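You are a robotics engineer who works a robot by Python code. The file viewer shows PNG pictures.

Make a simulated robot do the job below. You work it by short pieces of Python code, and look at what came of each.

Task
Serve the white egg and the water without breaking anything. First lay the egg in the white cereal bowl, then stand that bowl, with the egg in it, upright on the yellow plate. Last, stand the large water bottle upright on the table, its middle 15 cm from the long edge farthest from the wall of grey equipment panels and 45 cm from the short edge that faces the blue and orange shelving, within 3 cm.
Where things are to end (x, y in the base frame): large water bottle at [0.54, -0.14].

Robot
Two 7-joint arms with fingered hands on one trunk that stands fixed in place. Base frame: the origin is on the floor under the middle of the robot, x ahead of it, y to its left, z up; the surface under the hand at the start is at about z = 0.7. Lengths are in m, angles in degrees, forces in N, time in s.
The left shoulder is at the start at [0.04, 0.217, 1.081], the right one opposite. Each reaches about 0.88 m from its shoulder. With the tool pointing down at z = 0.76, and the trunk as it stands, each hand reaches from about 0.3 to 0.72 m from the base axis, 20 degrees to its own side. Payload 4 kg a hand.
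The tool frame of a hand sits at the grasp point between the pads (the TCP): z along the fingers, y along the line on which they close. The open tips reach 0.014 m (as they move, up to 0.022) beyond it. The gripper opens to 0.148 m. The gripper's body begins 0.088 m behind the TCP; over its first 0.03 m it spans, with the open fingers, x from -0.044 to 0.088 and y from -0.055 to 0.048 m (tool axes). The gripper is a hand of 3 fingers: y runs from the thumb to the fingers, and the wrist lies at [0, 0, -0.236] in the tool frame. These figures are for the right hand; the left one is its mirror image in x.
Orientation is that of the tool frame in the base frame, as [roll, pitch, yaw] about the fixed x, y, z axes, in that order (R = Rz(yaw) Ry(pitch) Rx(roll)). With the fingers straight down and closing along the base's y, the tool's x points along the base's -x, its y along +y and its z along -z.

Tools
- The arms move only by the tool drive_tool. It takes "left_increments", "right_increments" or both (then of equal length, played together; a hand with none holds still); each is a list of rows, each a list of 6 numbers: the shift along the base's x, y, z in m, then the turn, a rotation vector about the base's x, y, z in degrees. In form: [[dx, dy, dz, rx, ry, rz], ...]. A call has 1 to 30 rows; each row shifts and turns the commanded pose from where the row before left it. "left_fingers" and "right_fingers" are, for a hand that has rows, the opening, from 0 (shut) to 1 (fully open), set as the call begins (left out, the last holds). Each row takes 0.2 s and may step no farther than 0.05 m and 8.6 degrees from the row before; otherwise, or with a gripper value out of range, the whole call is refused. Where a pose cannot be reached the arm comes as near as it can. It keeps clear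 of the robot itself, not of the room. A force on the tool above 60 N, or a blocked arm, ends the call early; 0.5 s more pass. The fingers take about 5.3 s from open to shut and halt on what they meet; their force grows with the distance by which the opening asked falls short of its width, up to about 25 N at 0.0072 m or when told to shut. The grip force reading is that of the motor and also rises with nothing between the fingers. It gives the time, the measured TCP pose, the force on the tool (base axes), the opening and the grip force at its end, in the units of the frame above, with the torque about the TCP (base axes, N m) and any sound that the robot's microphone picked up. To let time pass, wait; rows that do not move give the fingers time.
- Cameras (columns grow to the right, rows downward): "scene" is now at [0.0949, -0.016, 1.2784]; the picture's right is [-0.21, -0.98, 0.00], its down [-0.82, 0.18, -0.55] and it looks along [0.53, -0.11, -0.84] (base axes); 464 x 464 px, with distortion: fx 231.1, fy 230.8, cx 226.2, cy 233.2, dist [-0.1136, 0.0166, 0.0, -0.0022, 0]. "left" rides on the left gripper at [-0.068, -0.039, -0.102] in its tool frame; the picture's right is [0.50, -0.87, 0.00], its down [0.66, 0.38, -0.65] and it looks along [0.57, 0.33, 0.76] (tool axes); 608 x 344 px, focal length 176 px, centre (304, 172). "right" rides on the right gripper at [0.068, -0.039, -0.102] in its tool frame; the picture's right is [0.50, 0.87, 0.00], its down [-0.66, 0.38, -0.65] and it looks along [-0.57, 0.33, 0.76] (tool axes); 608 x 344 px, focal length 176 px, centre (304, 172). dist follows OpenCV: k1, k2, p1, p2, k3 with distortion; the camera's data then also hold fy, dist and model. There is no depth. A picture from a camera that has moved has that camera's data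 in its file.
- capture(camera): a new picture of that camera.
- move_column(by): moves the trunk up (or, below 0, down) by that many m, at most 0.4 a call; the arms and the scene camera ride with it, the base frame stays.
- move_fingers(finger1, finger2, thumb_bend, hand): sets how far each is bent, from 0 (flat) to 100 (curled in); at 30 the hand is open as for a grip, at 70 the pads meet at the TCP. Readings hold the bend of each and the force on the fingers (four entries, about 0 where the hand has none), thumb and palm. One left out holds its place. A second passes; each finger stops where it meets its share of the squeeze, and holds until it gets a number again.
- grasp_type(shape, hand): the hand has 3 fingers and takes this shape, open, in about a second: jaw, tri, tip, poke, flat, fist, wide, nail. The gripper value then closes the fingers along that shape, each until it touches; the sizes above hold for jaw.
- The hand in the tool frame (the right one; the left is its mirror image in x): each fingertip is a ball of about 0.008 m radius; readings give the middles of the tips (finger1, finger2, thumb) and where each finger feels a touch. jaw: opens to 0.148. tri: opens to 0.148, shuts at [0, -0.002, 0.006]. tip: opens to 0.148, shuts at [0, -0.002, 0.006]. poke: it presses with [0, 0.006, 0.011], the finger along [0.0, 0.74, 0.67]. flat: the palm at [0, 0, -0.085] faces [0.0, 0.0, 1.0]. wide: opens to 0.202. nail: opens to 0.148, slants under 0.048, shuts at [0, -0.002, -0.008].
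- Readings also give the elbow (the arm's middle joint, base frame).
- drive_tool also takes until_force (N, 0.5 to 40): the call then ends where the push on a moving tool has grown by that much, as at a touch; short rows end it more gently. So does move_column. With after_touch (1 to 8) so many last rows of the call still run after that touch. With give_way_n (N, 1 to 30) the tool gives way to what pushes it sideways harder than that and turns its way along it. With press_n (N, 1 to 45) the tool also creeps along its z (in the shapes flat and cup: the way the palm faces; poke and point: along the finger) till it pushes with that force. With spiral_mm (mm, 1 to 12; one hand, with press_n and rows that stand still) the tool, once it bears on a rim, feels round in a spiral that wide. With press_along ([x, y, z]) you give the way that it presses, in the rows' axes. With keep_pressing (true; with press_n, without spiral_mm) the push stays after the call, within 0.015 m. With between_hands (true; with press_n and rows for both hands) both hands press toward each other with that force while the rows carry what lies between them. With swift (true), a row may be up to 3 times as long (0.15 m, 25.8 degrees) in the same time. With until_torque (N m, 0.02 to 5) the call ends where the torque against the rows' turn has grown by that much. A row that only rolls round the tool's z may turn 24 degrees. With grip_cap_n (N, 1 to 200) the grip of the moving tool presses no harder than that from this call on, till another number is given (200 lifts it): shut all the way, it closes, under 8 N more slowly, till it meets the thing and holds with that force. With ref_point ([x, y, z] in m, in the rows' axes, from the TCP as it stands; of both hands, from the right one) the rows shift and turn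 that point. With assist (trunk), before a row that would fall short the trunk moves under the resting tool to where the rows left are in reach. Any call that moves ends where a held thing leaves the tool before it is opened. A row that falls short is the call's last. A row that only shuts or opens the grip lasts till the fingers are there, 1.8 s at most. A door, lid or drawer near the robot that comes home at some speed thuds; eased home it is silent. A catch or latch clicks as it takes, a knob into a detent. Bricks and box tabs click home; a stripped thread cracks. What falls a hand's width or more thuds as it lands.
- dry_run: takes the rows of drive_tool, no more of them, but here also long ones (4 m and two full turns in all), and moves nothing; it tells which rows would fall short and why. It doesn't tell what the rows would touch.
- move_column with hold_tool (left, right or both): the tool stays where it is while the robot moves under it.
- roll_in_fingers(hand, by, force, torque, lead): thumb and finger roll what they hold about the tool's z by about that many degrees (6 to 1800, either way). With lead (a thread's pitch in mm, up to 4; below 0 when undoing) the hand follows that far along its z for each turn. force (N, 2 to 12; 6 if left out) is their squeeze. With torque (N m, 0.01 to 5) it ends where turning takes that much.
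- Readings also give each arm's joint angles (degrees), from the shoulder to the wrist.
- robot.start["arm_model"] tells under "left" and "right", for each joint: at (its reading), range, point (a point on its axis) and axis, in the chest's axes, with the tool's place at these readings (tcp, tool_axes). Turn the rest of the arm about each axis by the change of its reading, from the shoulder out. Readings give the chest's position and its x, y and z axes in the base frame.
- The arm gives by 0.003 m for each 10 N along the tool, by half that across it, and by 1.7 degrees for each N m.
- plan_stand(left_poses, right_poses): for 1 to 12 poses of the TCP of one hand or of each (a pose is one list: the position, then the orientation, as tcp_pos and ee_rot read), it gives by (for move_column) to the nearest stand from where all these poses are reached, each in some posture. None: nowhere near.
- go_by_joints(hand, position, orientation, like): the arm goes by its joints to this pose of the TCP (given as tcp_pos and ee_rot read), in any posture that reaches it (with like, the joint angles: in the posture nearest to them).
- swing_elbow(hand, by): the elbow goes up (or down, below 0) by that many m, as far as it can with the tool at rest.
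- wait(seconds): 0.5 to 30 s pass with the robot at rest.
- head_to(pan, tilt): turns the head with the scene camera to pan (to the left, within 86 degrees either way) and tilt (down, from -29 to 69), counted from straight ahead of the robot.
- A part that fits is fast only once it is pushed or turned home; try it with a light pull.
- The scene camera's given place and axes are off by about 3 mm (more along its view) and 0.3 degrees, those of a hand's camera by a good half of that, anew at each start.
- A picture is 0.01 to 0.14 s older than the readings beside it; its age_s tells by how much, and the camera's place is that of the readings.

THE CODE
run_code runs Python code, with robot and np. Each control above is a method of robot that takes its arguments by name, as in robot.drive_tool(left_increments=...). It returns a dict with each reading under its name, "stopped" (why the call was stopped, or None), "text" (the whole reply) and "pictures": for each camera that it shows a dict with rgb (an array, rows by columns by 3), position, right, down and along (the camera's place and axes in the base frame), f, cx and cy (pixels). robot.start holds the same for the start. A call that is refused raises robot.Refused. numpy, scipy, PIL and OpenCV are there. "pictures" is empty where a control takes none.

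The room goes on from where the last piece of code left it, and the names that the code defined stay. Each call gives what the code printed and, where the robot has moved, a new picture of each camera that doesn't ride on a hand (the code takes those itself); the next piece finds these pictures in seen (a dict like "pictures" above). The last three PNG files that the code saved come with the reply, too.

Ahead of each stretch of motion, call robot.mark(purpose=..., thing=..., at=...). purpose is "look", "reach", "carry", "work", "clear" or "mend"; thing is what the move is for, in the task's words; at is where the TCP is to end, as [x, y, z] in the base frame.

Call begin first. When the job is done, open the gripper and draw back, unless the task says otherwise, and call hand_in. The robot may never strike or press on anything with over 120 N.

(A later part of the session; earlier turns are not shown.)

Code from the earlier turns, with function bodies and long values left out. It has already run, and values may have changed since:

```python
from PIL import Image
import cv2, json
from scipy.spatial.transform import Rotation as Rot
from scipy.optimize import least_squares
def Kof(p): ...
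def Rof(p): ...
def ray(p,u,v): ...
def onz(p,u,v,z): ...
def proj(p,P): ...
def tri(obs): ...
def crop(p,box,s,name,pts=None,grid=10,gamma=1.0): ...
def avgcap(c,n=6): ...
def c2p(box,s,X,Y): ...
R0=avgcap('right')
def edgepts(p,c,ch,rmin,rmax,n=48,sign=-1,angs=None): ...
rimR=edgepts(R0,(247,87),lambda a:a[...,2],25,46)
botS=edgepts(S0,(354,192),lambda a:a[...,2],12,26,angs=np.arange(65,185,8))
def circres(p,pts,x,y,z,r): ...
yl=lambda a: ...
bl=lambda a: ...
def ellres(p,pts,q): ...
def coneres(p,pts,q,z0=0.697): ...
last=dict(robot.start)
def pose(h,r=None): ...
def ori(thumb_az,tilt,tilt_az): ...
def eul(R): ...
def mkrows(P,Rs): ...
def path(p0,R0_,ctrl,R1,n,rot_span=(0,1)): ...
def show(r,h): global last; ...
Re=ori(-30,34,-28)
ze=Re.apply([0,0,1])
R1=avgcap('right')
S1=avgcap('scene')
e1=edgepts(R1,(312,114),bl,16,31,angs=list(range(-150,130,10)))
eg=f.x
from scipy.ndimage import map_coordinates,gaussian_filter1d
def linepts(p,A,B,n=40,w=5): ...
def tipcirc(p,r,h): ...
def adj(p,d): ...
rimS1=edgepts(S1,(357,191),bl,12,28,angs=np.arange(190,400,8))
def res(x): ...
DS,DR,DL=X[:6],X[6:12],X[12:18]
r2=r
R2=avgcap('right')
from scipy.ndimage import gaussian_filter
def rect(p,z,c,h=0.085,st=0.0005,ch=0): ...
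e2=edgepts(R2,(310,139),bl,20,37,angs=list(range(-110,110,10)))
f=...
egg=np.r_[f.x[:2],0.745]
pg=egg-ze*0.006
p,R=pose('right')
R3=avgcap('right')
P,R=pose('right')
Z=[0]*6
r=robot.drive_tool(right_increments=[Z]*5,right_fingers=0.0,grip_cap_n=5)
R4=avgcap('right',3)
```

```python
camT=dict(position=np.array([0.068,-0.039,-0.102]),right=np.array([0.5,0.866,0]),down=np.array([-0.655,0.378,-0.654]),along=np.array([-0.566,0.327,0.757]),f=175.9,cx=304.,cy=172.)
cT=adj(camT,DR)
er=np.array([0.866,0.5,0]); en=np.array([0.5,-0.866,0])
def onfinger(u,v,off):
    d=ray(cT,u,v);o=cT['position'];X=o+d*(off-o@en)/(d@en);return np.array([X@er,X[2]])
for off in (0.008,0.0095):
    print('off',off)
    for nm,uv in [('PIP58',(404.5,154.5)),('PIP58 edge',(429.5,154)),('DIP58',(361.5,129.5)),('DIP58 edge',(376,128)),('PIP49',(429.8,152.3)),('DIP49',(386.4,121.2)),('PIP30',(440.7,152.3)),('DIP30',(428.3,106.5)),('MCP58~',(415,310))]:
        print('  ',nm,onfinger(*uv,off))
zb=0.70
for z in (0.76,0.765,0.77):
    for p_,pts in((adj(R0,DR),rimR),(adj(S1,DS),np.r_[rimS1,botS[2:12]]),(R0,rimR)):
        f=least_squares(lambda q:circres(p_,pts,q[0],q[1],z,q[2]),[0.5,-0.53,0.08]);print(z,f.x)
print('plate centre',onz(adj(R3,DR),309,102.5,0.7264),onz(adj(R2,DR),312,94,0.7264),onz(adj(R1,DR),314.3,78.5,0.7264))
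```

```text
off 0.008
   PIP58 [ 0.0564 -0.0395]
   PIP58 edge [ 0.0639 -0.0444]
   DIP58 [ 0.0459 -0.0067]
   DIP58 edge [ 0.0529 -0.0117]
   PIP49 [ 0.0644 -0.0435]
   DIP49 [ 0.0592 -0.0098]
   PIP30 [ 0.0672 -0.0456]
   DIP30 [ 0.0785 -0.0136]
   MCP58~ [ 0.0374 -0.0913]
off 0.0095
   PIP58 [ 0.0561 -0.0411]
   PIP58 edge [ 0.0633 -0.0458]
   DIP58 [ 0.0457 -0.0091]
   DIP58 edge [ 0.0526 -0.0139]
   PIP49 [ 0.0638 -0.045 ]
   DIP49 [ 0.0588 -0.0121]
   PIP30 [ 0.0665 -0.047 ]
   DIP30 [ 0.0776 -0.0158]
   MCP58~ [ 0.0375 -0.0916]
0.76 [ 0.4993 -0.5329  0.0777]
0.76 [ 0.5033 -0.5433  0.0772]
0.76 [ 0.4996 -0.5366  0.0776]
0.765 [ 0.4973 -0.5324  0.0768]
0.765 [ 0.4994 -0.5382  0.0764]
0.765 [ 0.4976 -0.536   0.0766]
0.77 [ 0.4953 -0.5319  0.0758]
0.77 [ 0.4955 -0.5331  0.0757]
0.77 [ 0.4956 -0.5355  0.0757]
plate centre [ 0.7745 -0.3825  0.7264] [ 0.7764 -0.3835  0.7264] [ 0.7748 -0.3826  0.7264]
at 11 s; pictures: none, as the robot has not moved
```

```python
bowl=np.array([0.497,-0.533])
Rb=ori(-30,0,0)
p,R=pose('right')
rows=path(p,Re,[p+[-0.015,0,0.14],np.r_[bowl,0.94],np.r_[bowl,0.805]],Rb,18,rot_span=(0.15,0.95))
print(robot.dry_run(right_increments=rows+[[0,0,-0.07,0,0,0]])['text'])
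robot.mark(purpose='carry',thing='white egg',at=[0.497,-0.533,0.738])
r=robot.drive_tool(right_increments=rows); show(r,'right'); r5=r
R5=avgcap('right');S5=avgcap('scene')
Image.fromarray(R5['rgb']).resize((1824,1032),Image.BICUBIC).save('a.png')
```

```text
max step 0.0371 3.69
every row is in reach
right fingertips at the last pose, as now bent (base frame): [[0.471, -0.548, 0.729], [0.498, -0.504, 0.729], [0.522, -0.548, 0.729]]
t 15.1 stopped None
   right_tcp_pos [0.4966, -0.5332, 0.8038]
   right_ee_rot [-179.6, -0.2, -120.0]
   right_wrist_force [0.0, 0.2, -1.0]
   right_wrist_torque [-0.02, 0.02, -0.01]
   right_finger_gap 0.0433
   right_finger_force 4.7
   right_shape jaw
   right_bend [58.0, 59.0, 58.0]
   right_finger forces [4.1, 3.9, 0.0, 0.0, 4.4, 0.1]
   right_fingertips [[0.0264, 0.0127, 0.0064], [-0.0253, 0.0137, 0.0058], [0.0, -0.03, 0.0058]]
   right_touch [[0.0223, 0.0098, 0.0059], [-0.0207, 0.0104, 0.0085], [0.0004, -0.0246, 0.0077]]
   right_joint angles [69.1, 7.0, 64.5, 74.1, 66.0, 139.6, -94.8]
   right_elbow [0.3809, -0.2888, 0.9641]
   right joints allow a turn about the tool's z of [270.0, -130.0]
   chest position [0.005, -0.0009, 1.0821]
at 15 s; pictures: scene, a.png
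```

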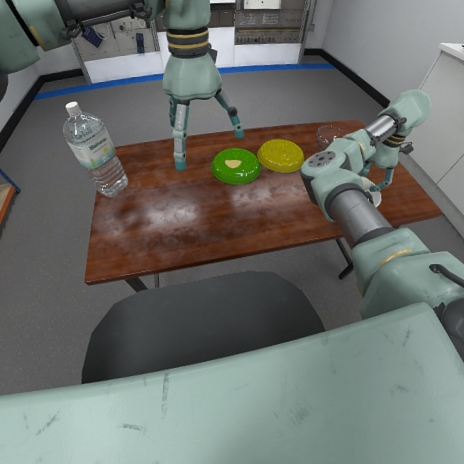

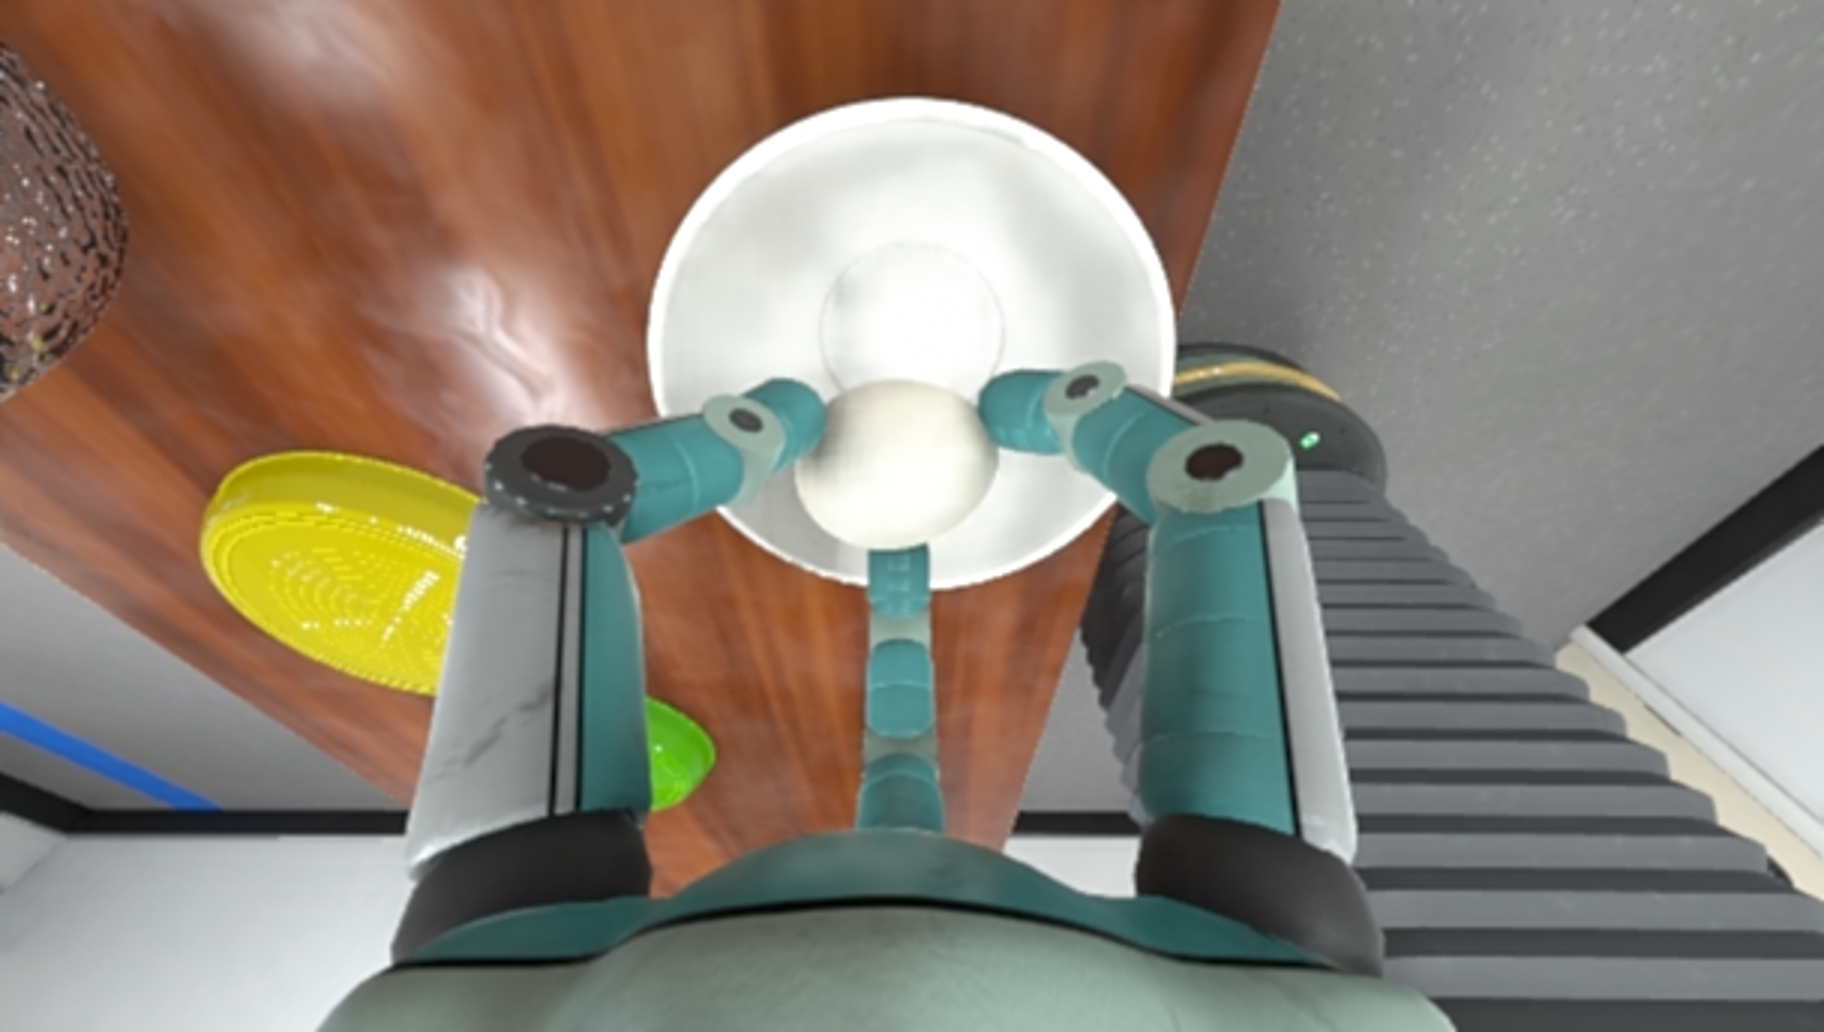

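```python
rim5=edgepts(R5,(304,114),bl,74,95,angs=list(range(-190,1,10))+[45,55,65,75,105,115,125,135])
f=least_squares(lambda q:np.r_[circres(adj(R5,DR),rim5,*q),0.5*np.array(circres(adj(R0,DR),rimR[::2],*q)),0.3*np.array(circres(adj(S1,DS),np.r_[rimS1,botS[2:12]],*q))],[0.5,-0.53,0.76,0.075]);print('rim',f.x,np.std(f.fun));rim=f.x
ring5=[(x/3-.5,y/3-.5) for x,y in [(822,325),(912,241),(1004,330),(845,270),(980,270),(835,378),(992,375)]]
f=least_squares(lambda q:circres(adj(R5,DR),ring5,rim[0],rim[1],*q),[0.71,0.04]);print('floor',f.x,np.std(f.fun))
print('inner rim r',[np.linalg.norm(onz(adj(R5,DR),x/3-.5,y/3-.5,rim[2]-0.002)[:2]-rim[:2]) for x,y in [(663,320),(1161,320)]])
# outer profile from the scene silhouette
sil=[c2p((320,160),14,*t) for t in [(195,430),(205,510),(240,590),(300,655),(380,710),(460,740),(560,744),(650,732),(730,695)]]
pS=adj(S1,DS)
f=least_squares(lambda q:circres(pS,np.r_[rimS1,botS[2:12]],q[0],q[1],rim[2],q[2]),[0.5,-0.53,0.08]);cS=f.x[:2]
for z in np.arange(0.70,0.771,0.01): print(round(z,3),round(min(np.linalg.norm(onz(pS,u,v,z)[:2]-cS) for u,v in sil),4))
```

```text
rim [ 0.4963 -0.5324  0.7693  0.0751] 0.44778744278902494
floor [0.7095 0.0347] 0.08270280623997912
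inner rim r [np.float64(0.07188840888991394), np.float64(0.07155021122360444)]
0.7 0.0314
0.71 0.042
0.72 0.0527
0.73 0.0601
0.74 0.0669
0.75 0.0703
0.76 0.0742
0.77 0.0797
at 15 s; pictures: none, as the robot has not moved
```

```python
rows=[[0,0.0001,-0.005,0,0,0]]*10+[[0,0,-0.004,0,0,0],[0,0,-0.003,0,0,0],[0,0,-0.002,0,0,0]]+[[0,0,-0.0012,0,0,0]]*12
r=robot.drive_tool(right_increments=rows,until_force=1.2); show(r,'right')
R6=avgcap('right',3)
Image.fromarray(R6['rgb']).resize((1216,688),Image.BICUBIC).save('a.png')
```

```text
t 19.4 stopped stopped in row 19 (right hand): the force on the tool changed by as much as was asked; the commanded pose now lies on the row's line, as far along as the tool got
   right_tcp_pos [0.4973, -0.5323, 0.7406]
   right_ee_rot [-179.7, 0.0, -120.2]
   right_wrist_force [0.3, -1.0, 0.9]
   right_wrist_torque [-0.01, 0.0, -0.01]
   right_finger_gap 0.0424
   right_finger_force 5.4
   right_shape jaw
   right_bend [59.0, 59.0, 59.0]
   right_finger forces [3.7, 3.7, 0.0, 0.0, 4.4, 0.1]
   right_fingertips [[0.0266, 0.0135, 0.0066], [-0.0266, 0.012, 0.0061], [0.0, -0.03, 0.0058]]
   right_touch [[0.0207, 0.0098, 0.0057], [-0.021, 0.0094, 0.0077], [-0.0002, -0.0248, 0.0074]]
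   right_joint angles [60.8, 7.6, 62.7, 71.7, 79.3, 134.5, -86.0]
   right_elbow [0.3612, -0.2889, 0.919]
   right joints allow a turn about the tool's z of [260.0, -90.0]
   chest position [0.0047, -0.0008, 1.0821]
   stopped in row 19 (right hand) the force on the tool changed by as much as was asked; the commanded pose now lies on the row's line, as far along as the tool got
at 19 s; pictures: scene, a.png
```

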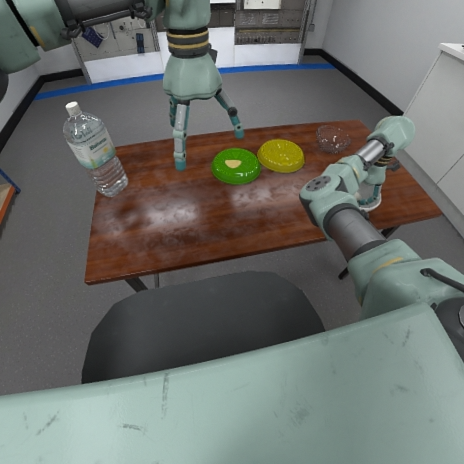

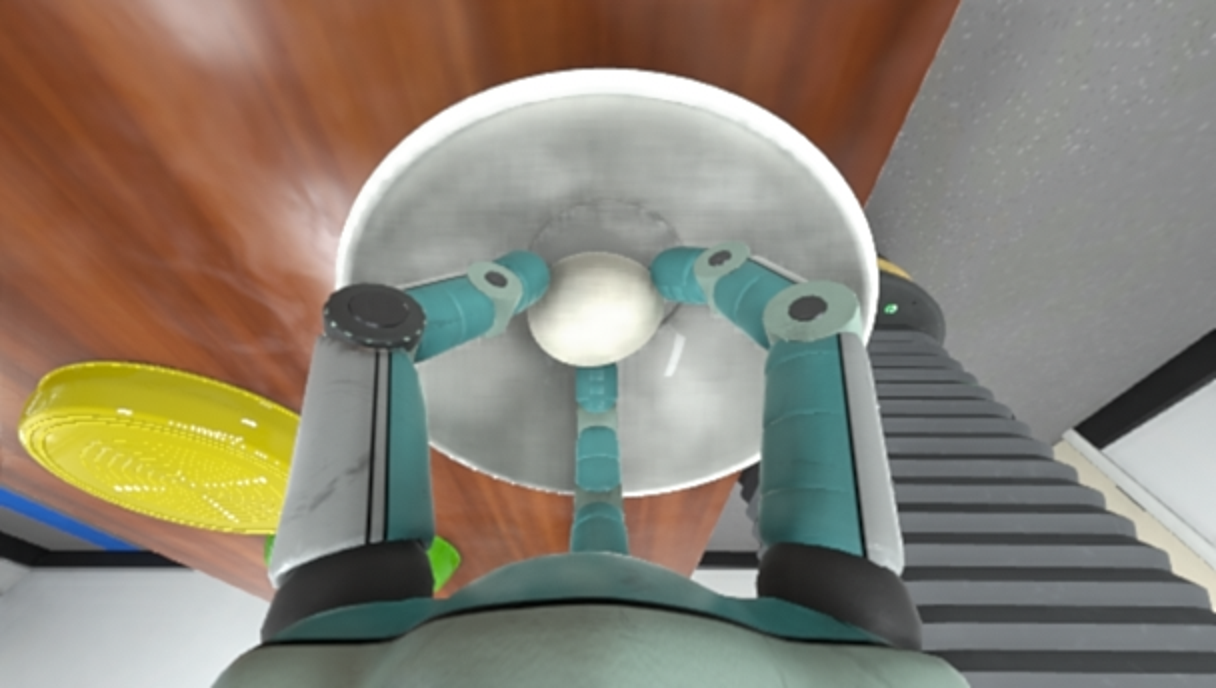

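```python
robot.mark(purpose='clear',thing='white egg',at=[0.497,-0.532,0.741])
r=robot.drive_tool(right_increments=[Z]*2,right_fingers=0.41); show(r,'right')
R7=avgcap('right',3)
Image.fromarray(R7['rgb']).resize((1216,688),Image.BICUBIC).save('a.png')
FT=np.array([[0.008,0.027,-0.007,0.046,-0.038],[0.029,0.046,-0.009,0.056,-0.041],[0.046,0.059,-0.012,0.064,-0.045],[0.082,0.078,-0.016,0.067,-0.047]])
def fingerpts(rr):
    q=[np.interp(rr,FT[:,0],FT[:,k]) for k in range(5)]
    J=np.array([[q[0],0.006],[q[1],q[2]],[q[3],q[4]],[0.037,-0.092]])
    L=np.concatenate([np.linspace(J[i],J[i+1],8) for i in range(3)])
    return [np.c_[L[:,0]*e[0],L[:,0]*e[1],L[:,1]] for e in [(0.866,0.5),(-0.866,0.5),(0,-1)]]
pz=np.array([0.708,0.713,0.722,0.732,0.742,0.751,0.761,0.769]);pr=np.array([0.033,0.042,0.0515,0.0585,0.0645,0.0683,0.0715,0.073])
zz=np.linspace(0.708,0.769,80);prof=np.c_[np.interp(zz,pz,pr),zz]
def clr(P,R,rr,c,dz=0):
    out=[]
    for F in fingerpts(rr):
        W=P+R.apply(F);q=np.c_[np.linalg.norm(W[:,:2]-c,axis=1),W[:,2]-dz]
        out.append(np.linalg.norm(q[:,None]-prof[None],axis=2).min()-0.0105)
    W=P+R.apply(np.concatenate(fingerpts(rr)))
    return np.r_[out,np.linalg.norm(W-np.r_[c,0.733+dz],axis=1).min()-0.008-0.028]*1000
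def play(P,R,rows):
    for w in rows:
        P=P+w[:3];R=Rot.from_rotvec(w[3:],degrees=True)*R;yield P,R
bowl=rim[:2].copy()
az=-30;ua=np.array([np.cos(np.radians(az)),np.sin(np.radians(az)),0])
Rg=ori(az,50,az)
wallp=np.r_[bowl,0.747]-0.0667*ua
pgb=wallp-Rg.apply([0,-0.005,0.006]);print(pgb)
dw=ua*np.sin(np.radians(25))-np.array([0,0,np.cos(np.radians(25))])
p,R=pose('right')
rows=path(p,Rb,[p+[0,0,0.12],pgb-dw*0.13,pgb],Rg,20,rot_span=(0.25,0.9))
for P,R in play(p,Rb,rows): print(P,clr(P,R,0.038,bowl).round(1))
print(robot.dry_run(right_increments=rows)['text'])
plate=np.array([0.775,-0.383])
Rp=ori(-15,50,-15); ppl=np.r_[plate,0.025]+(Rp*Rg.inv()).apply(pgb-np.r_[bowl,0])
print(robot.dry_run(right_increments=rows+path(pgb,Rg,[pgb+[0,0,0.1],ppl+[0,0,0.08],ppl],Rp,10))['text'])
```

```text
t 20.7 stopped None
   right_tcp_pos [0.4967, -0.5328, 0.7403]
   right_ee_rot [-179.7, 0.0, -120.2]
   right_wrist_force [-0.2, -0.4, -0.2]
   right_mean force [-0.27, 0.11, 0.37]
   right_wrist_torque [-0.02, -0.02, 0.04]
   right_finger_gap 0.0599
   right_finger_force 0.1
   right_shape jaw
   right_bend [54.0, 54.0, 54.0]
   right_finger forces [0.0, 0.0, 0.0, 0.0, 0.0, 0.0]
   right_fingertips [[0.034, 0.0197, 0.0059], [-0.0334, 0.0195, 0.0059], [-0.0002, -0.0392, 0.006]]
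   right_joint angles [60.8, 7.7, 62.6, 71.5, 79.4, 134.4, -85.9]
   right_elbow [0.3604, -0.2939, 0.9202]
   right joints allow a turn about the tool's z of [260.0, -90.0]
   chest position [0.0048, -0.0009, 1.0821]
[ 0.4318 -0.4951  0.747 ]
max step 0.0175 6.03
[ 0.4967 -0.5328  0.7417] [4.3 4.6 3.7 1.7]
[ 0.4966 -0.5328  0.7458] [5.9 6.2 5.4 2.2]
[ 0.4963 -0.5326  0.7526] [7.7 8.  7.7 4.1]
[ 0.4954 -0.5321  0.7617] [ 9.3  9.6 10.8  7.5]
[ 0.4936 -0.531   0.773 ] [13.  13.2 16.9 12.8]
[ 0.4902 -0.5291  0.7858] [19.6 19.8 28.4 20.7]
[ 0.4848 -0.5259  0.7995] [25.4 25.6 43.3 31.3]
[ 0.4769 -0.5213  0.8129] [30.9 31.  60.3 43.8]
[ 0.4659 -0.515   0.8245] [36.8 36.9 79.2 56.8]
[ 0.4522 -0.507   0.8318] [41.3 41.3 80.1 68.4]
[ 0.4371 -0.4983  0.8315] [42.2 42.1 72.3 75.5]
[ 0.4255 -0.4915  0.8214] [37.  37.  60.1 74.7]
[ 0.4206 -0.4887  0.8063] [28.3 28.3 46.7 67.7]
[ 0.4203 -0.4885  0.7912] [21.  21.  35.  58.9]
[ 0.4222 -0.4896  0.778 ] [18.3 18.3 25.8 50. ]
[ 0.4249 -0.4911  0.767 ] [17.2 17.2 19.6 41.9]
[ 0.4276 -0.4927  0.7583] [16.7 16.7 16.5 34.8]
[ 0.4298 -0.494   0.752 ] [16.8 16.8 16.1 29.1]
[ 0.4313 -0.4948  0.7483] [16.9 16.9 16.8 25.4]
[ 0.4318 -0.4951  0.747 ] [17.  17.  17.1 24.1]
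every row is in reach
right fingertips at the last pose, as now bent (base frame): [[0.409, -0.52, 0.729], [0.442, -0.463, 0.729], [0.458, -0.51, 0.774]]
max step 0.0554 2.32
every row is in reach
right fingertips at the last pose, as now bent (base frame): [[0.688, -0.394, 0.754], [0.705, -0.33, 0.754], [0.732, -0.371, 0.798]]
at 21 s; pictures: scene, a.png
```

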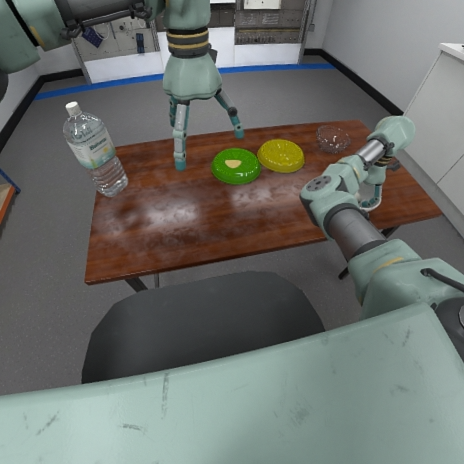

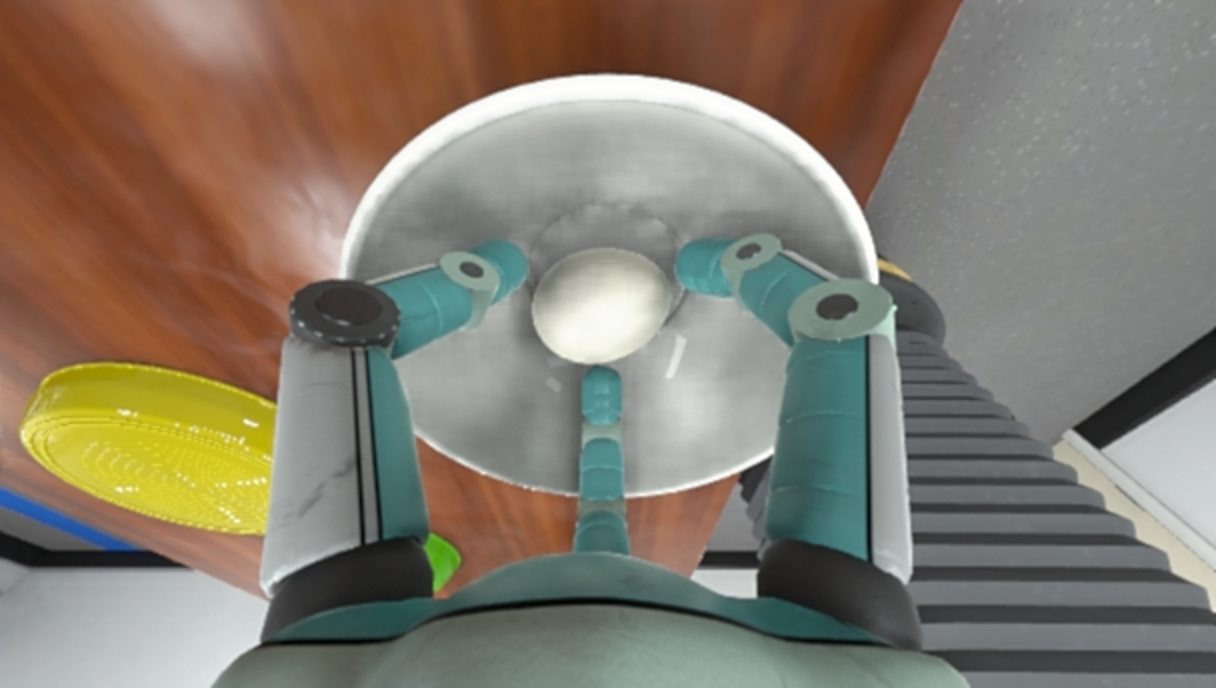

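```python
rows=path(p,Rb,[p+[0,0,0.10],pgb-dw*0.105,pgb],Rg,18,rot_span=(0.25,0.92))
print(np.min([clr(P,R,0.039,bowl) for P,R in play(p,Rb,rows)][4:],0))
robot.mark(purpose='reach',thing='white cereal bowl',at=pgb.round(3).tolist())
r=robot.drive_tool(right_increments=rows); show(r,'right')
R8=avgcap('right');S8=avgcap('scene')
def circ(c,z,rad,n=60): 
    t=np.linspace(0,2*np.pi,n);return np.c_[c[0]+rad*np.cos(t),c[1]+rad*np.sin(t),np.full(n,z)]
crop(R8,(0,0,608,344),3,'a.png',pts=proj(adj(R8,DR),circ(bowl,rim[2],rim[3])),grid=50)
```

```text
max step 0.0167 6.49
[12.4709 12.6763 17.0148 13.1778]
t 26.1 stopped None
   right_tcp_pos [0.4311, -0.4947, 0.7488]
   right_ee_rot [-129.8, 0.0, -119.9]
   right_wrist_force [-0.8, 0.0, 0.1]
   right_wrist_torque [0.01, 0.0, 0.0]
   right_finger_gap 0.06
   right_finger_force 0.2
   right_shape jaw
   right_bend [54.0, 54.0, 54.0]
   right_finger forces [0.0, 0.1, 0.1, 0.0, 0.1, 0.1]
   right_fingertips [[0.0334, 0.0191, 0.0059], [-0.0334, 0.0195, 0.0059], [-0.0002, -0.0392, 0.006]]
   right_joint angles [78.6, -11.1, 119.4, 127.4, 140.1, 98.5, -135.6]
   right_elbow [0.3932, -0.172, 0.9971]
   right joints allow a turn about the tool's z of [340.0, -70.0]
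   chest position [0.0067, -0.0014, 1.0816]
at 26 s; pictures: scene, a.png
```

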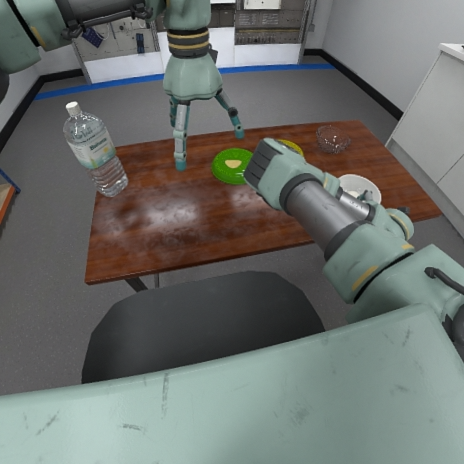

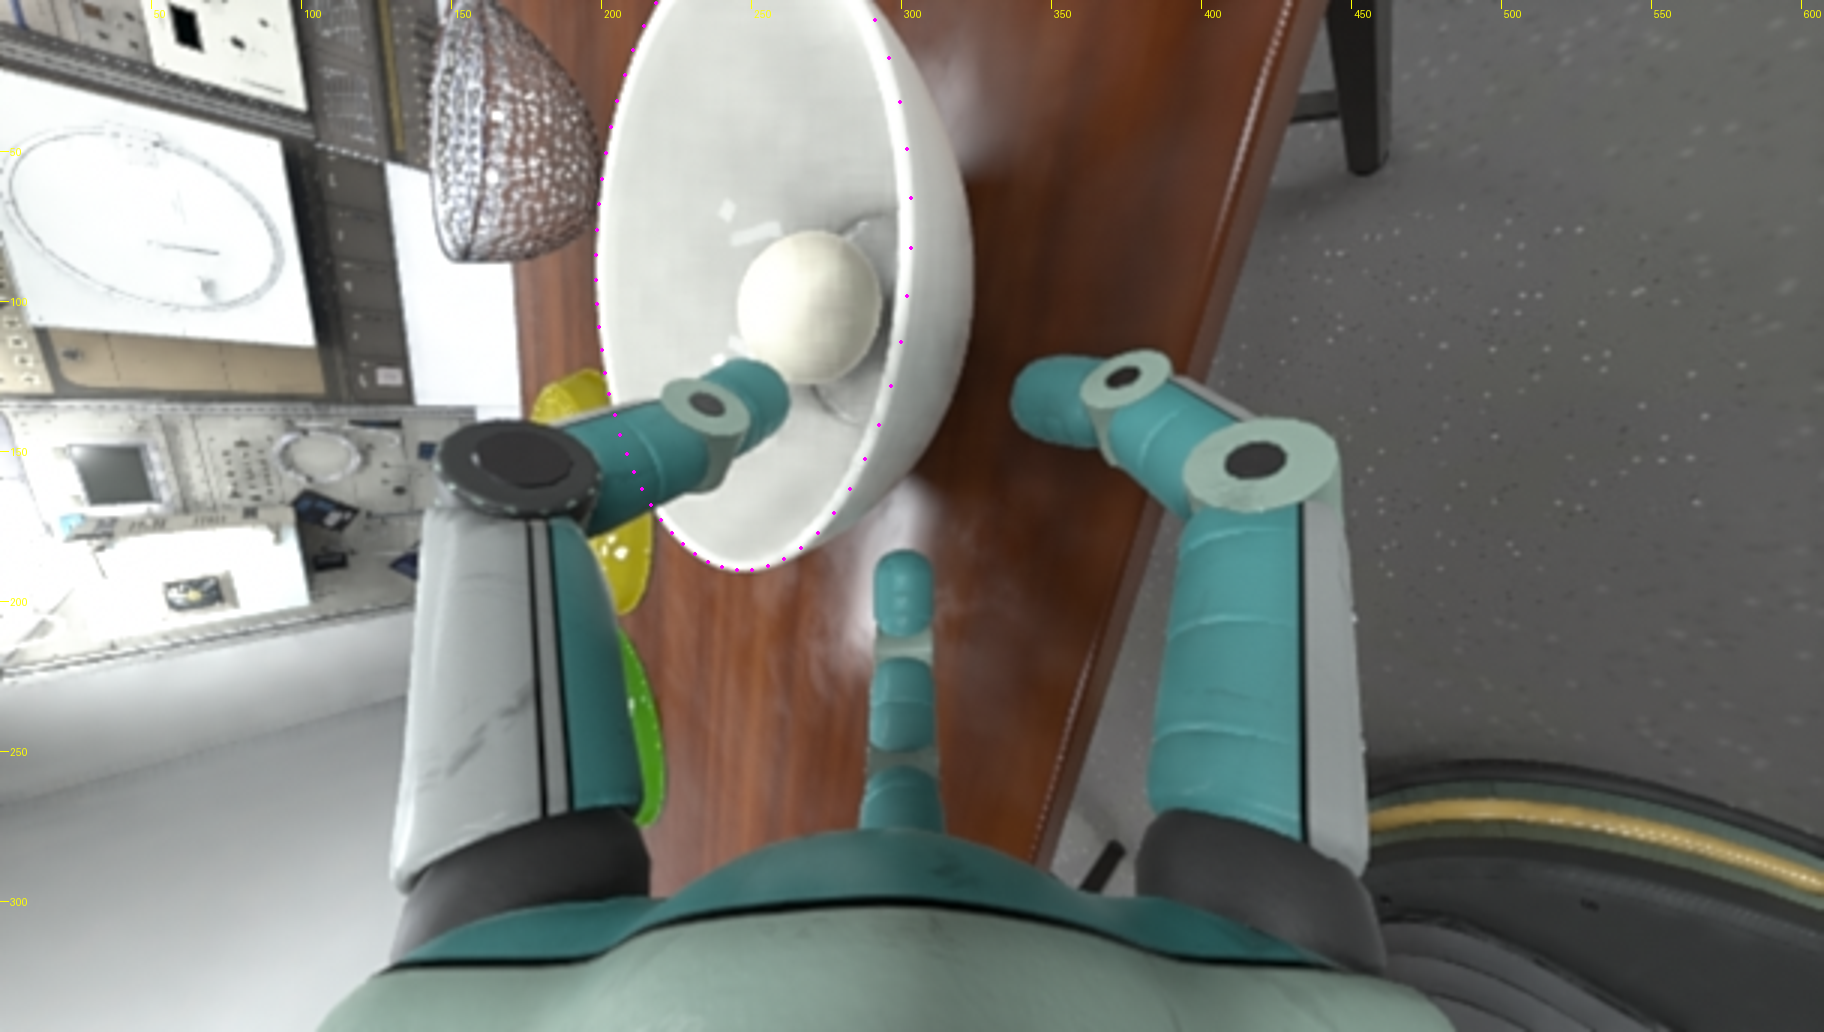

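```python
r=robot.drive_tool(right_increments=[np.r_[dw*0.0017,0,0,0].tolist()]*3+[Z]*7,right_fingers=0.0,grip_cap_n=200); show(r,'right'); r9=r
R9=avgcap('right')
crop(R9,(120,0,480,260),4,'a.png',pts=proj(adj(R9,DR),circ(bowl,rim[2],rim[3])),grid=20)
```

```text
t 29.3 stopped None
   right_tcp_pos [0.4349, -0.4956, 0.7437]
   right_ee_rot [-130.2, 0.0, -120.1]
   right_wrist_force [-0.4, -0.4, 0.4]
   right_mean force [-0.1, 0.04, 0.23]
   right_wrist_torque [0.15, 0.24, -0.05]
   right_finger_gap 0.0103
   right_finger_force 17.7
   right_shape jaw
   right_bend [71.0, 71.0, 67.0]
   right_finger forces [0.1, 0.0, 0.0, 0.1, 15.8, 0.0]
   right_fingertips [[0.0047, 0.0073, 0.003], [-0.0053, 0.0071, 0.004], [-0.0002, -0.0101, 0.0049]]
   right_touch [None, None, [0.0003, -0.0066, 0.002]]
   right_joint angles [78.6, -11.1, 119.4, 126.5, 140.1, 97.3, -134.8]
   right_elbow [0.3944, -0.1727, 0.9986]
   right joints allow a turn about the tool's z of [340.0, -70.0]
   chest position [0.007, -0.0018, 1.0816]
at 29 s; pictures: scene, a.png
```

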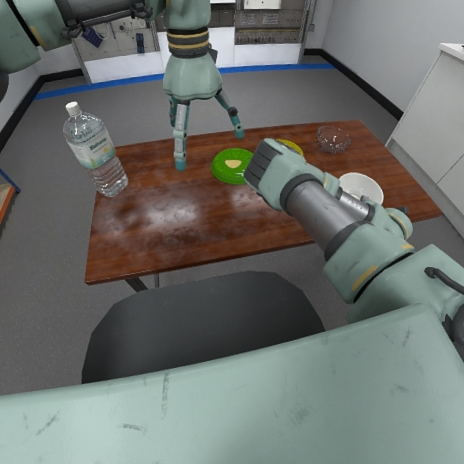

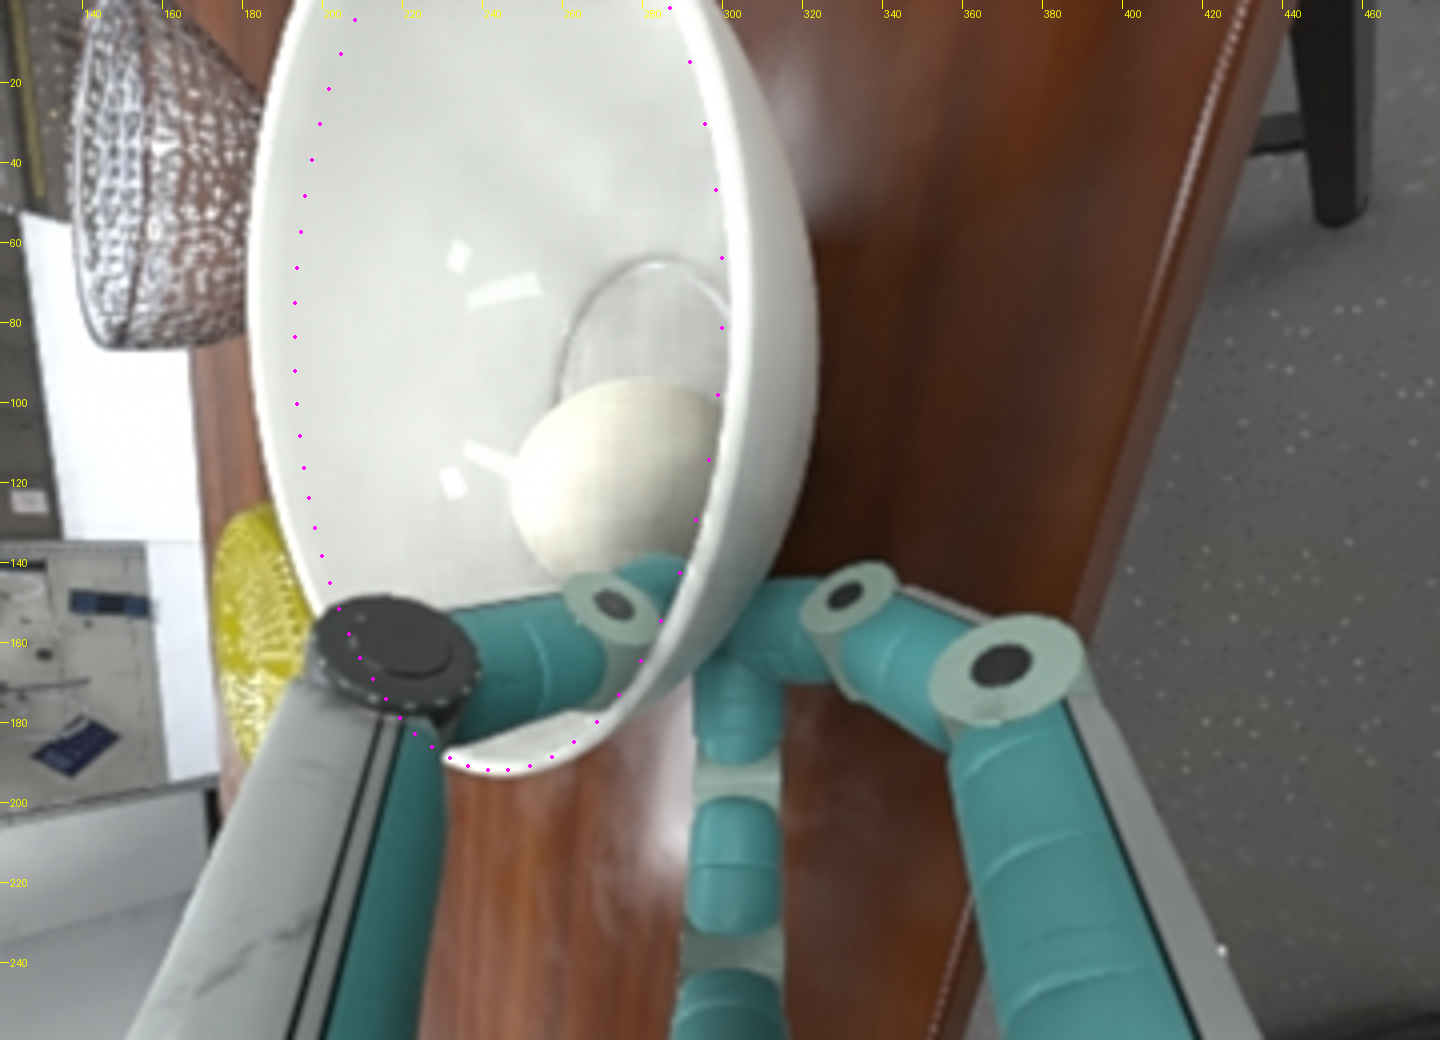

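```python
def rim3(q,n=90):
    t=np.linspace(0,2*np.pi,n,endpoint=False)
    return q[:3]+Rot.from_rotvec([q[3],q[4],0],degrees=True).apply(np.c_[0.0752*np.cos(t),0.0752*np.sin(t),0*t])
def rimres(p,pts,q):
    n=Rot.from_rotvec([q[3],q[4],0],degrees=True).apply([0,0,1]);o=p['position'];out=[]
    for u,v in pts:
        d=ray(p,u,v);X=o+d*((q[:3]-o)@n)/(d@n);out.append((np.linalg.norm(X-q[:3])-0.0752)*1000)
    return np.array(out)
pts=[c2p((120,0),4,*t) for t in [(292,5),(262,120),(248,270),(256,420),(285,545),(500,775),(590,748),(668,660),(722,530),(750,370),(748,220),(728,90),(704,8)]]
f=least_squares(lambda q:rimres(adj(R9,DR),pts,q),np.r_[rim[:3],0,0]);print(f.x,np.std(f.fun));q9=f.x
robot.mark(purpose='carry',thing='white cereal bowl',at=ppl.round(3).tolist())
p,R=pose('right')
r=robot.drive_tool(right_increments=path(p,Rg,[p+[0,0,0.03]],Rg,7)); show(r,'right'); r10=r
R10=avgcap('right');S10=avgcap('scene')
crop(R10,(120,0,480,260),4,'a.png',pts=proj(adj(R9,DR),rim3(q9)),grid=20)
```

```text
[ 0.4909 -0.5338  0.7752 -1.2882 -4.3225] 0.28632501248635384
max step 0.0067 0.0
t 31.6 stopped None
   right_tcp_pos [0.4351, -0.4963, 0.7735]
   right_ee_rot [-129.9, 0.0, -120.0]
   right_wrist_force [0.1, -1.0, -3.8]
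   right_wrist_torque [0.14, 0.24, -0.03]
   right_finger_gap 0.0103
   right_finger_force 24.9
   right_shape jaw
   right_bend [71.0, 71.0, 67.0]
   right_finger forces [0.0, 0.0, 0.1, 0.1, 20.1, 0.0]
   right_fingertips [[0.0047, 0.0073, 0.003], [-0.0053, 0.0071, 0.004], [0.0, -0.011, 0.0044]]
   right_touch [None, None, [-0.0002, -0.0071, 0.0026]]
   right_joint angles [82.2, -11.3, 117.5, 129.6, 135.7, 99.3, -135.8]
   right_elbow [0.3946, -0.1701, 1.018]
   right joints allow a turn about the tool's z of [340.0, -80.0]
   chest position [0.0071, -0.0018, 1.0821]
at 32 s; pictures: scene, a.png
```

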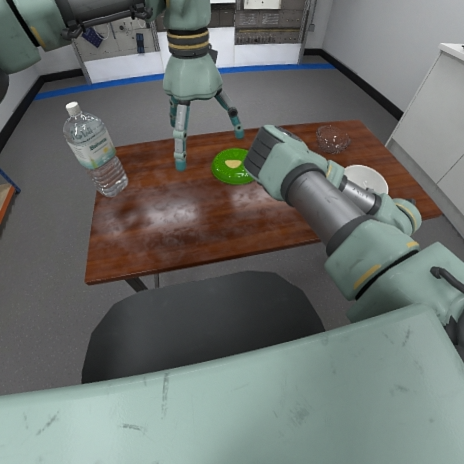

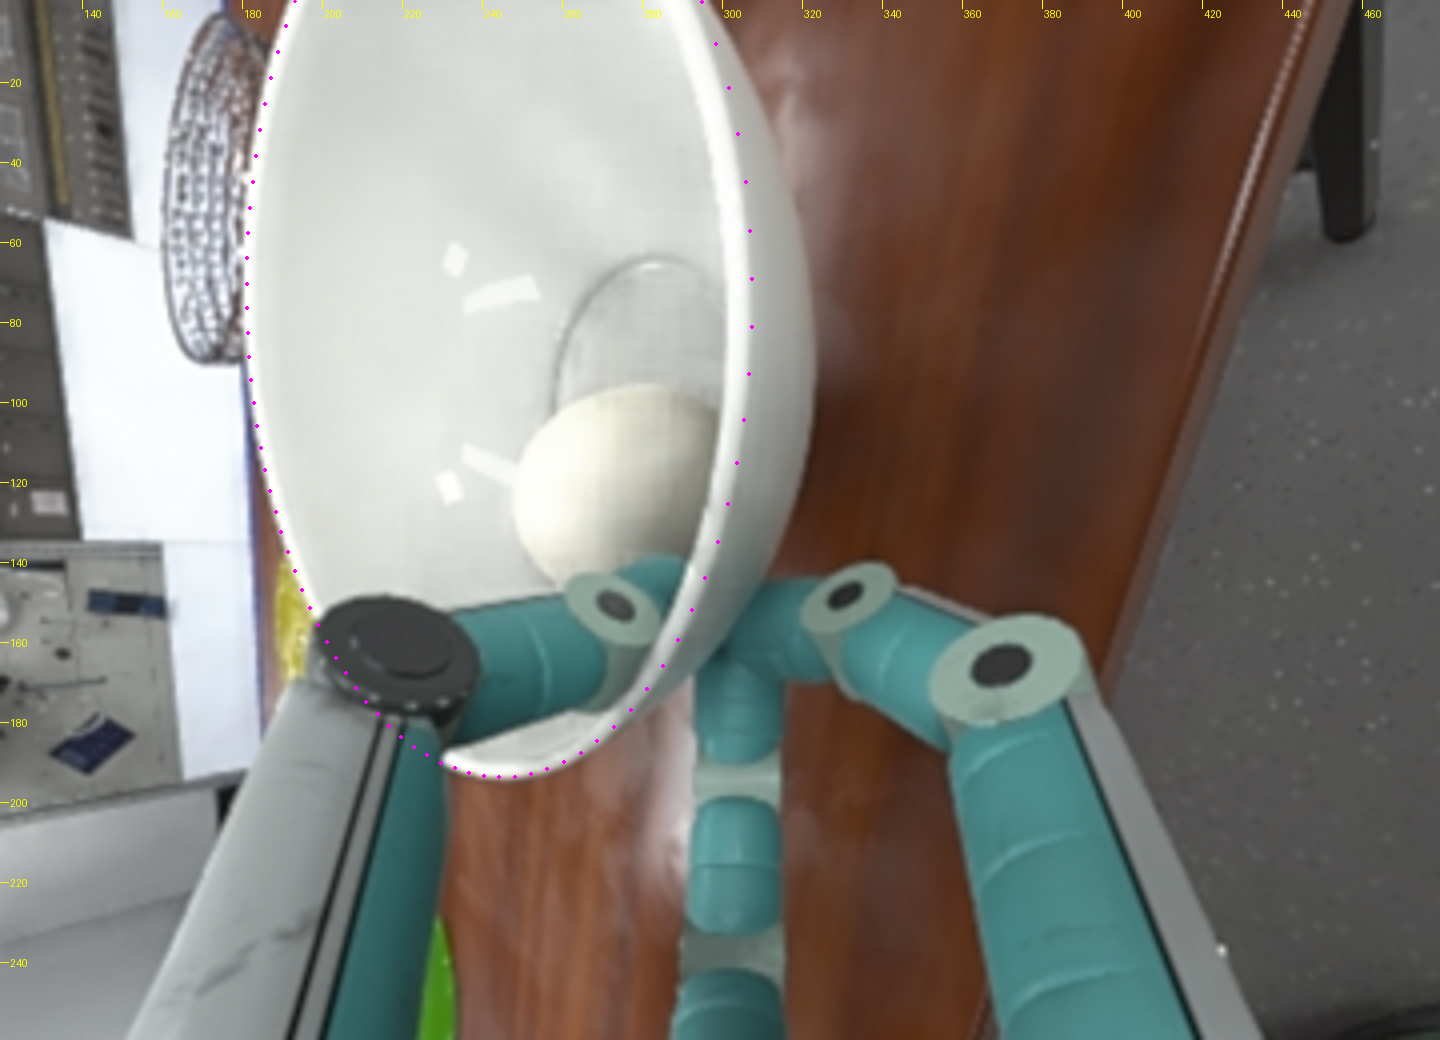

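```python
pts=[c2p((120,0),4,*t) for t in [(284,5),(256,120),(243,270),(252,420),(282,545),(500,778),(590,751),(669,660),(721,530),(749,370),(745,220),(724,90),(697,8)]]
f=least_squares(lambda q:rimres(adj(R10,DR),pts,q),np.r_[rim[:3],0,0]);print(f.x,np.std(f.fun));q10=f.x
p,R=pose('right')
cB=R.inv().apply(q10[:3]-p); RB=R.inv()*Rot.from_rotvec([q10[3],q10[4],0],degrees=True)
Rp=Rot.from_euler('z',10,degrees=True)*RB.inv()
ppl=np.r_[plate,0.7264+0.068]-Rp.apply(cB);print(ppl,eul(Rp))
rows=path(p,R,[p+[0.01,0,0.05],ppl+[-0.02,-0.01,0.07],ppl+[0,0,0.014]],Rp,20)
print(robot.dry_run(right_increments=rows)['text'])
robot.mark(purpose='carry',thing='white cereal bowl',at=ppl.round(3).tolist())
r=robot.drive_tool(right_increments=rows); show(r,'right'); r11=r
R11=avgcap('right');S11=avgcap('scene')
crop(R11,(120,0,480,260),4,'a.png',pts=np.r_[proj(adj(R10,DR),rim3(q10)),proj(adj(R11,DR),circ(plate,0.703,0.092))],grid=20)
```

```text
[ 0.4927 -0.5331  0.8066 -1.9001 -4.8559] 0.3143322489531169
[ 0.7092 -0.3562  0.7676] [-135.06, -0.78, -109.96]
max step 0.0258 0.88
every row is in reach
right fingertips at the last pose, as now bent (base frame): [[0.704, -0.359, 0.774], [0.708, -0.349, 0.773], [0.718, -0.359, 0.786]]
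t 36.4 stopped None
   right_tcp_pos [0.7093, -0.3556, 0.7814]
   right_ee_rot [-134.7, -0.5, -109.9]
   right_wrist_force [-0.4, 0.6, -4.1]
   right_wrist_torque [0.13, 0.23, 0.0]
   right_finger_gap 0.0103
   right_finger_force 25.0
   right_shape jaw
   right_bend [71.0, 71.0, 67.0]
   right_finger forces [0.0, 0.0, 0.1, 0.0, 20.2, 0.0]
   right_fingertips [[0.004, 0.0075, 0.0029], [-0.0043, 0.0071, 0.0047], [0.0, -0.011, 0.0044]]
   right_touch [None, None, [-0.0004, -0.0071, 0.0013]]
   right_joint angles [95.9, -19.6, 127.2, 81.8, 127.0, 34.6, -91.0]
   right_elbow [0.3922, -0.1165, 1.0999]
   right joints allow a turn about the tool's z of [280.0, 0.0]
   chest position [0.0062, -0.0015, 1.081]
at 36 s; pictures: scene, a.png
```

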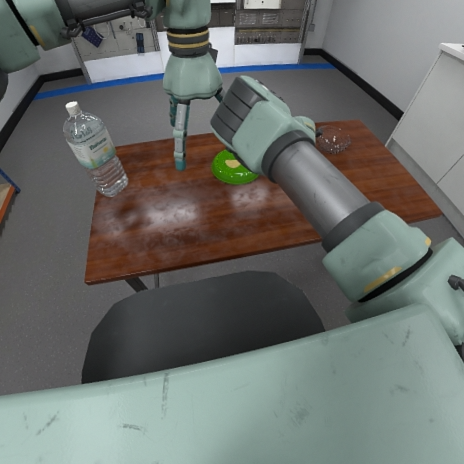

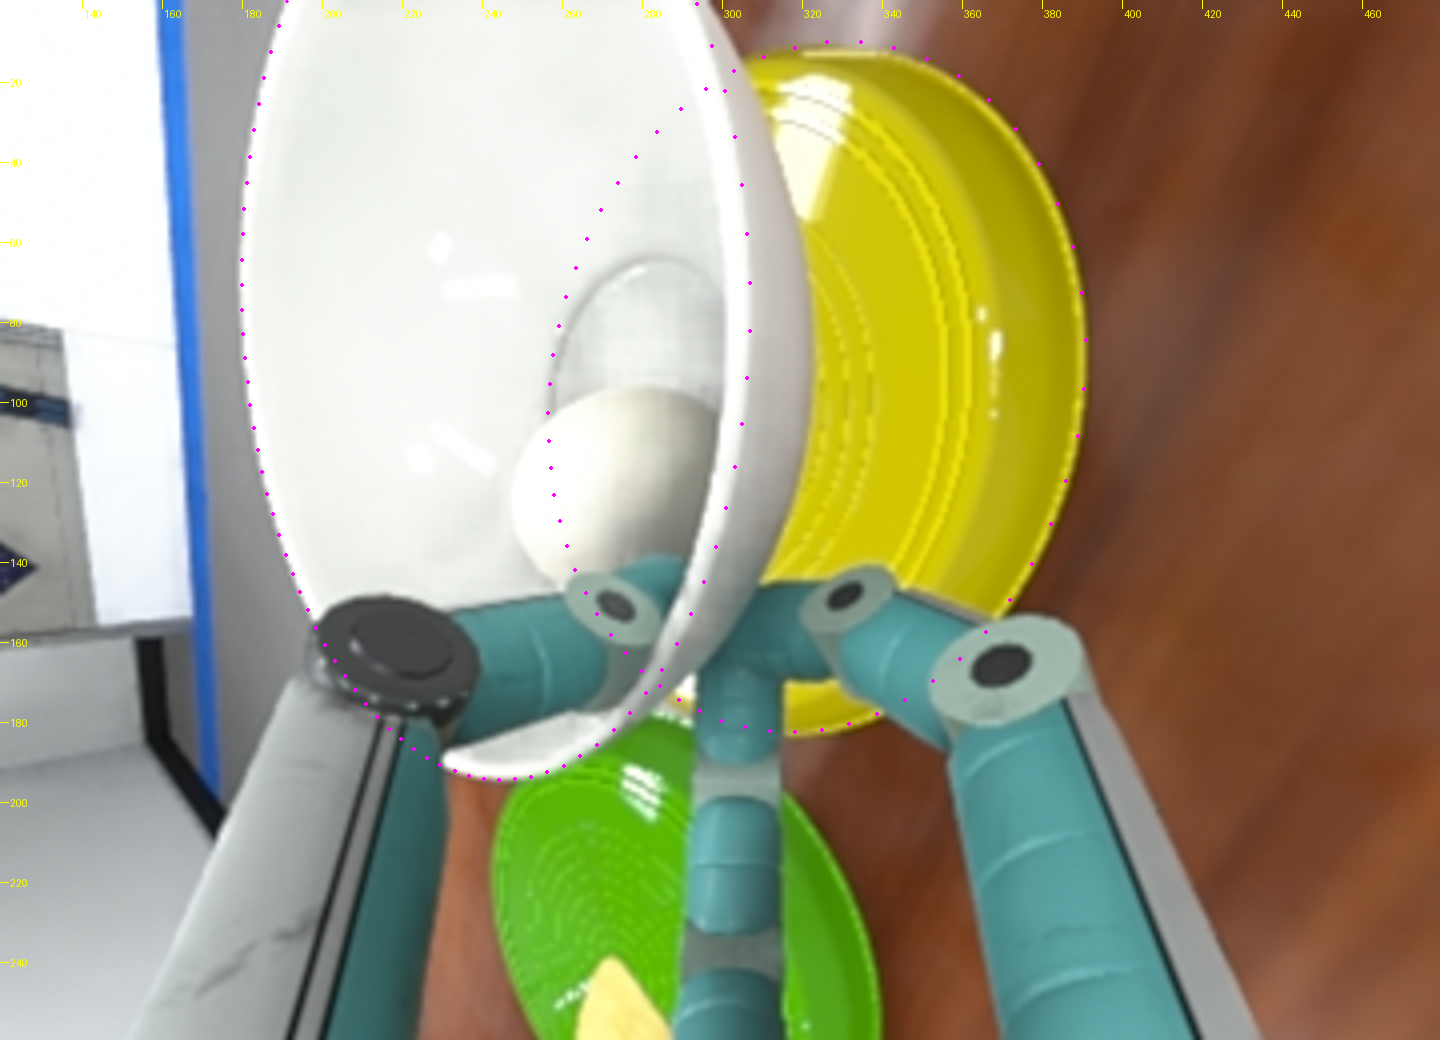

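```python
print(last['left_wrist_force'],last['left_tcp_pos'])
rows=[[0,0,-0.003,0,0,0]]*3+[[0,0,-0.0015,0,0,0]]*9
r=robot.drive_tool(right_increments=rows,until_force=3); show(r,'right'); print(r['left_wrist_force'])
R12=avgcap('right',3)
crop(R12,(120,0,480,260),3,'a.png',pts=np.r_[proj(adj(R10,DR),rim3(q10))],grid=20)
```

```text
[0.2, 0.0, 0.8] [0.4987, -0.0494, 1.012]
t 38.8 stopped stopped in row 10 (right hand): the force on the tool changed by as much as was asked; the commanded pose now lies on the row's line, as far along as the tool got
   right_tcp_pos [0.7078, -0.3549, 0.7665]
   right_ee_rot [-134.5, -0.5, -109.9]
   right_wrist_force [0.6, 0.2, -2.7]
   right_wrist_torque [0.07, 0.21, -0.02]
   right_finger_gap 0.0104
   right_finger_force 25.0
   right_shape jaw
   right_bend [71.0, 71.0, 67.0]
   right_finger forces [0.0, 0.0, 0.0, 0.1, 21.4, 0.0]
   right_fingertips [[0.005, 0.0052, 0.0031], [-0.005, 0.0064, 0.0038], [0.0, -0.011, 0.0044]]
   right_touch [None, None, [-0.0006, -0.0075, 0.0023]]
   right_joint angles [95.8, -18.5, 129.9, 81.2, 130.5, 32.6, -95.1]
   right_elbow [0.3931, -0.1226, 1.0957]
   right joints allow a turn about the tool's z of [290.0, 0.0]
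   chest position [0.0062, -0.0024, 1.0778]
   stopped in row 10 (right hand) the force on the tool changed by as much as was asked; the commanded pose now lies on the row's line, as far along as the tool got
[0.3, -0.2, 0.5]
at 39 s; pictures: scene, a.png
```

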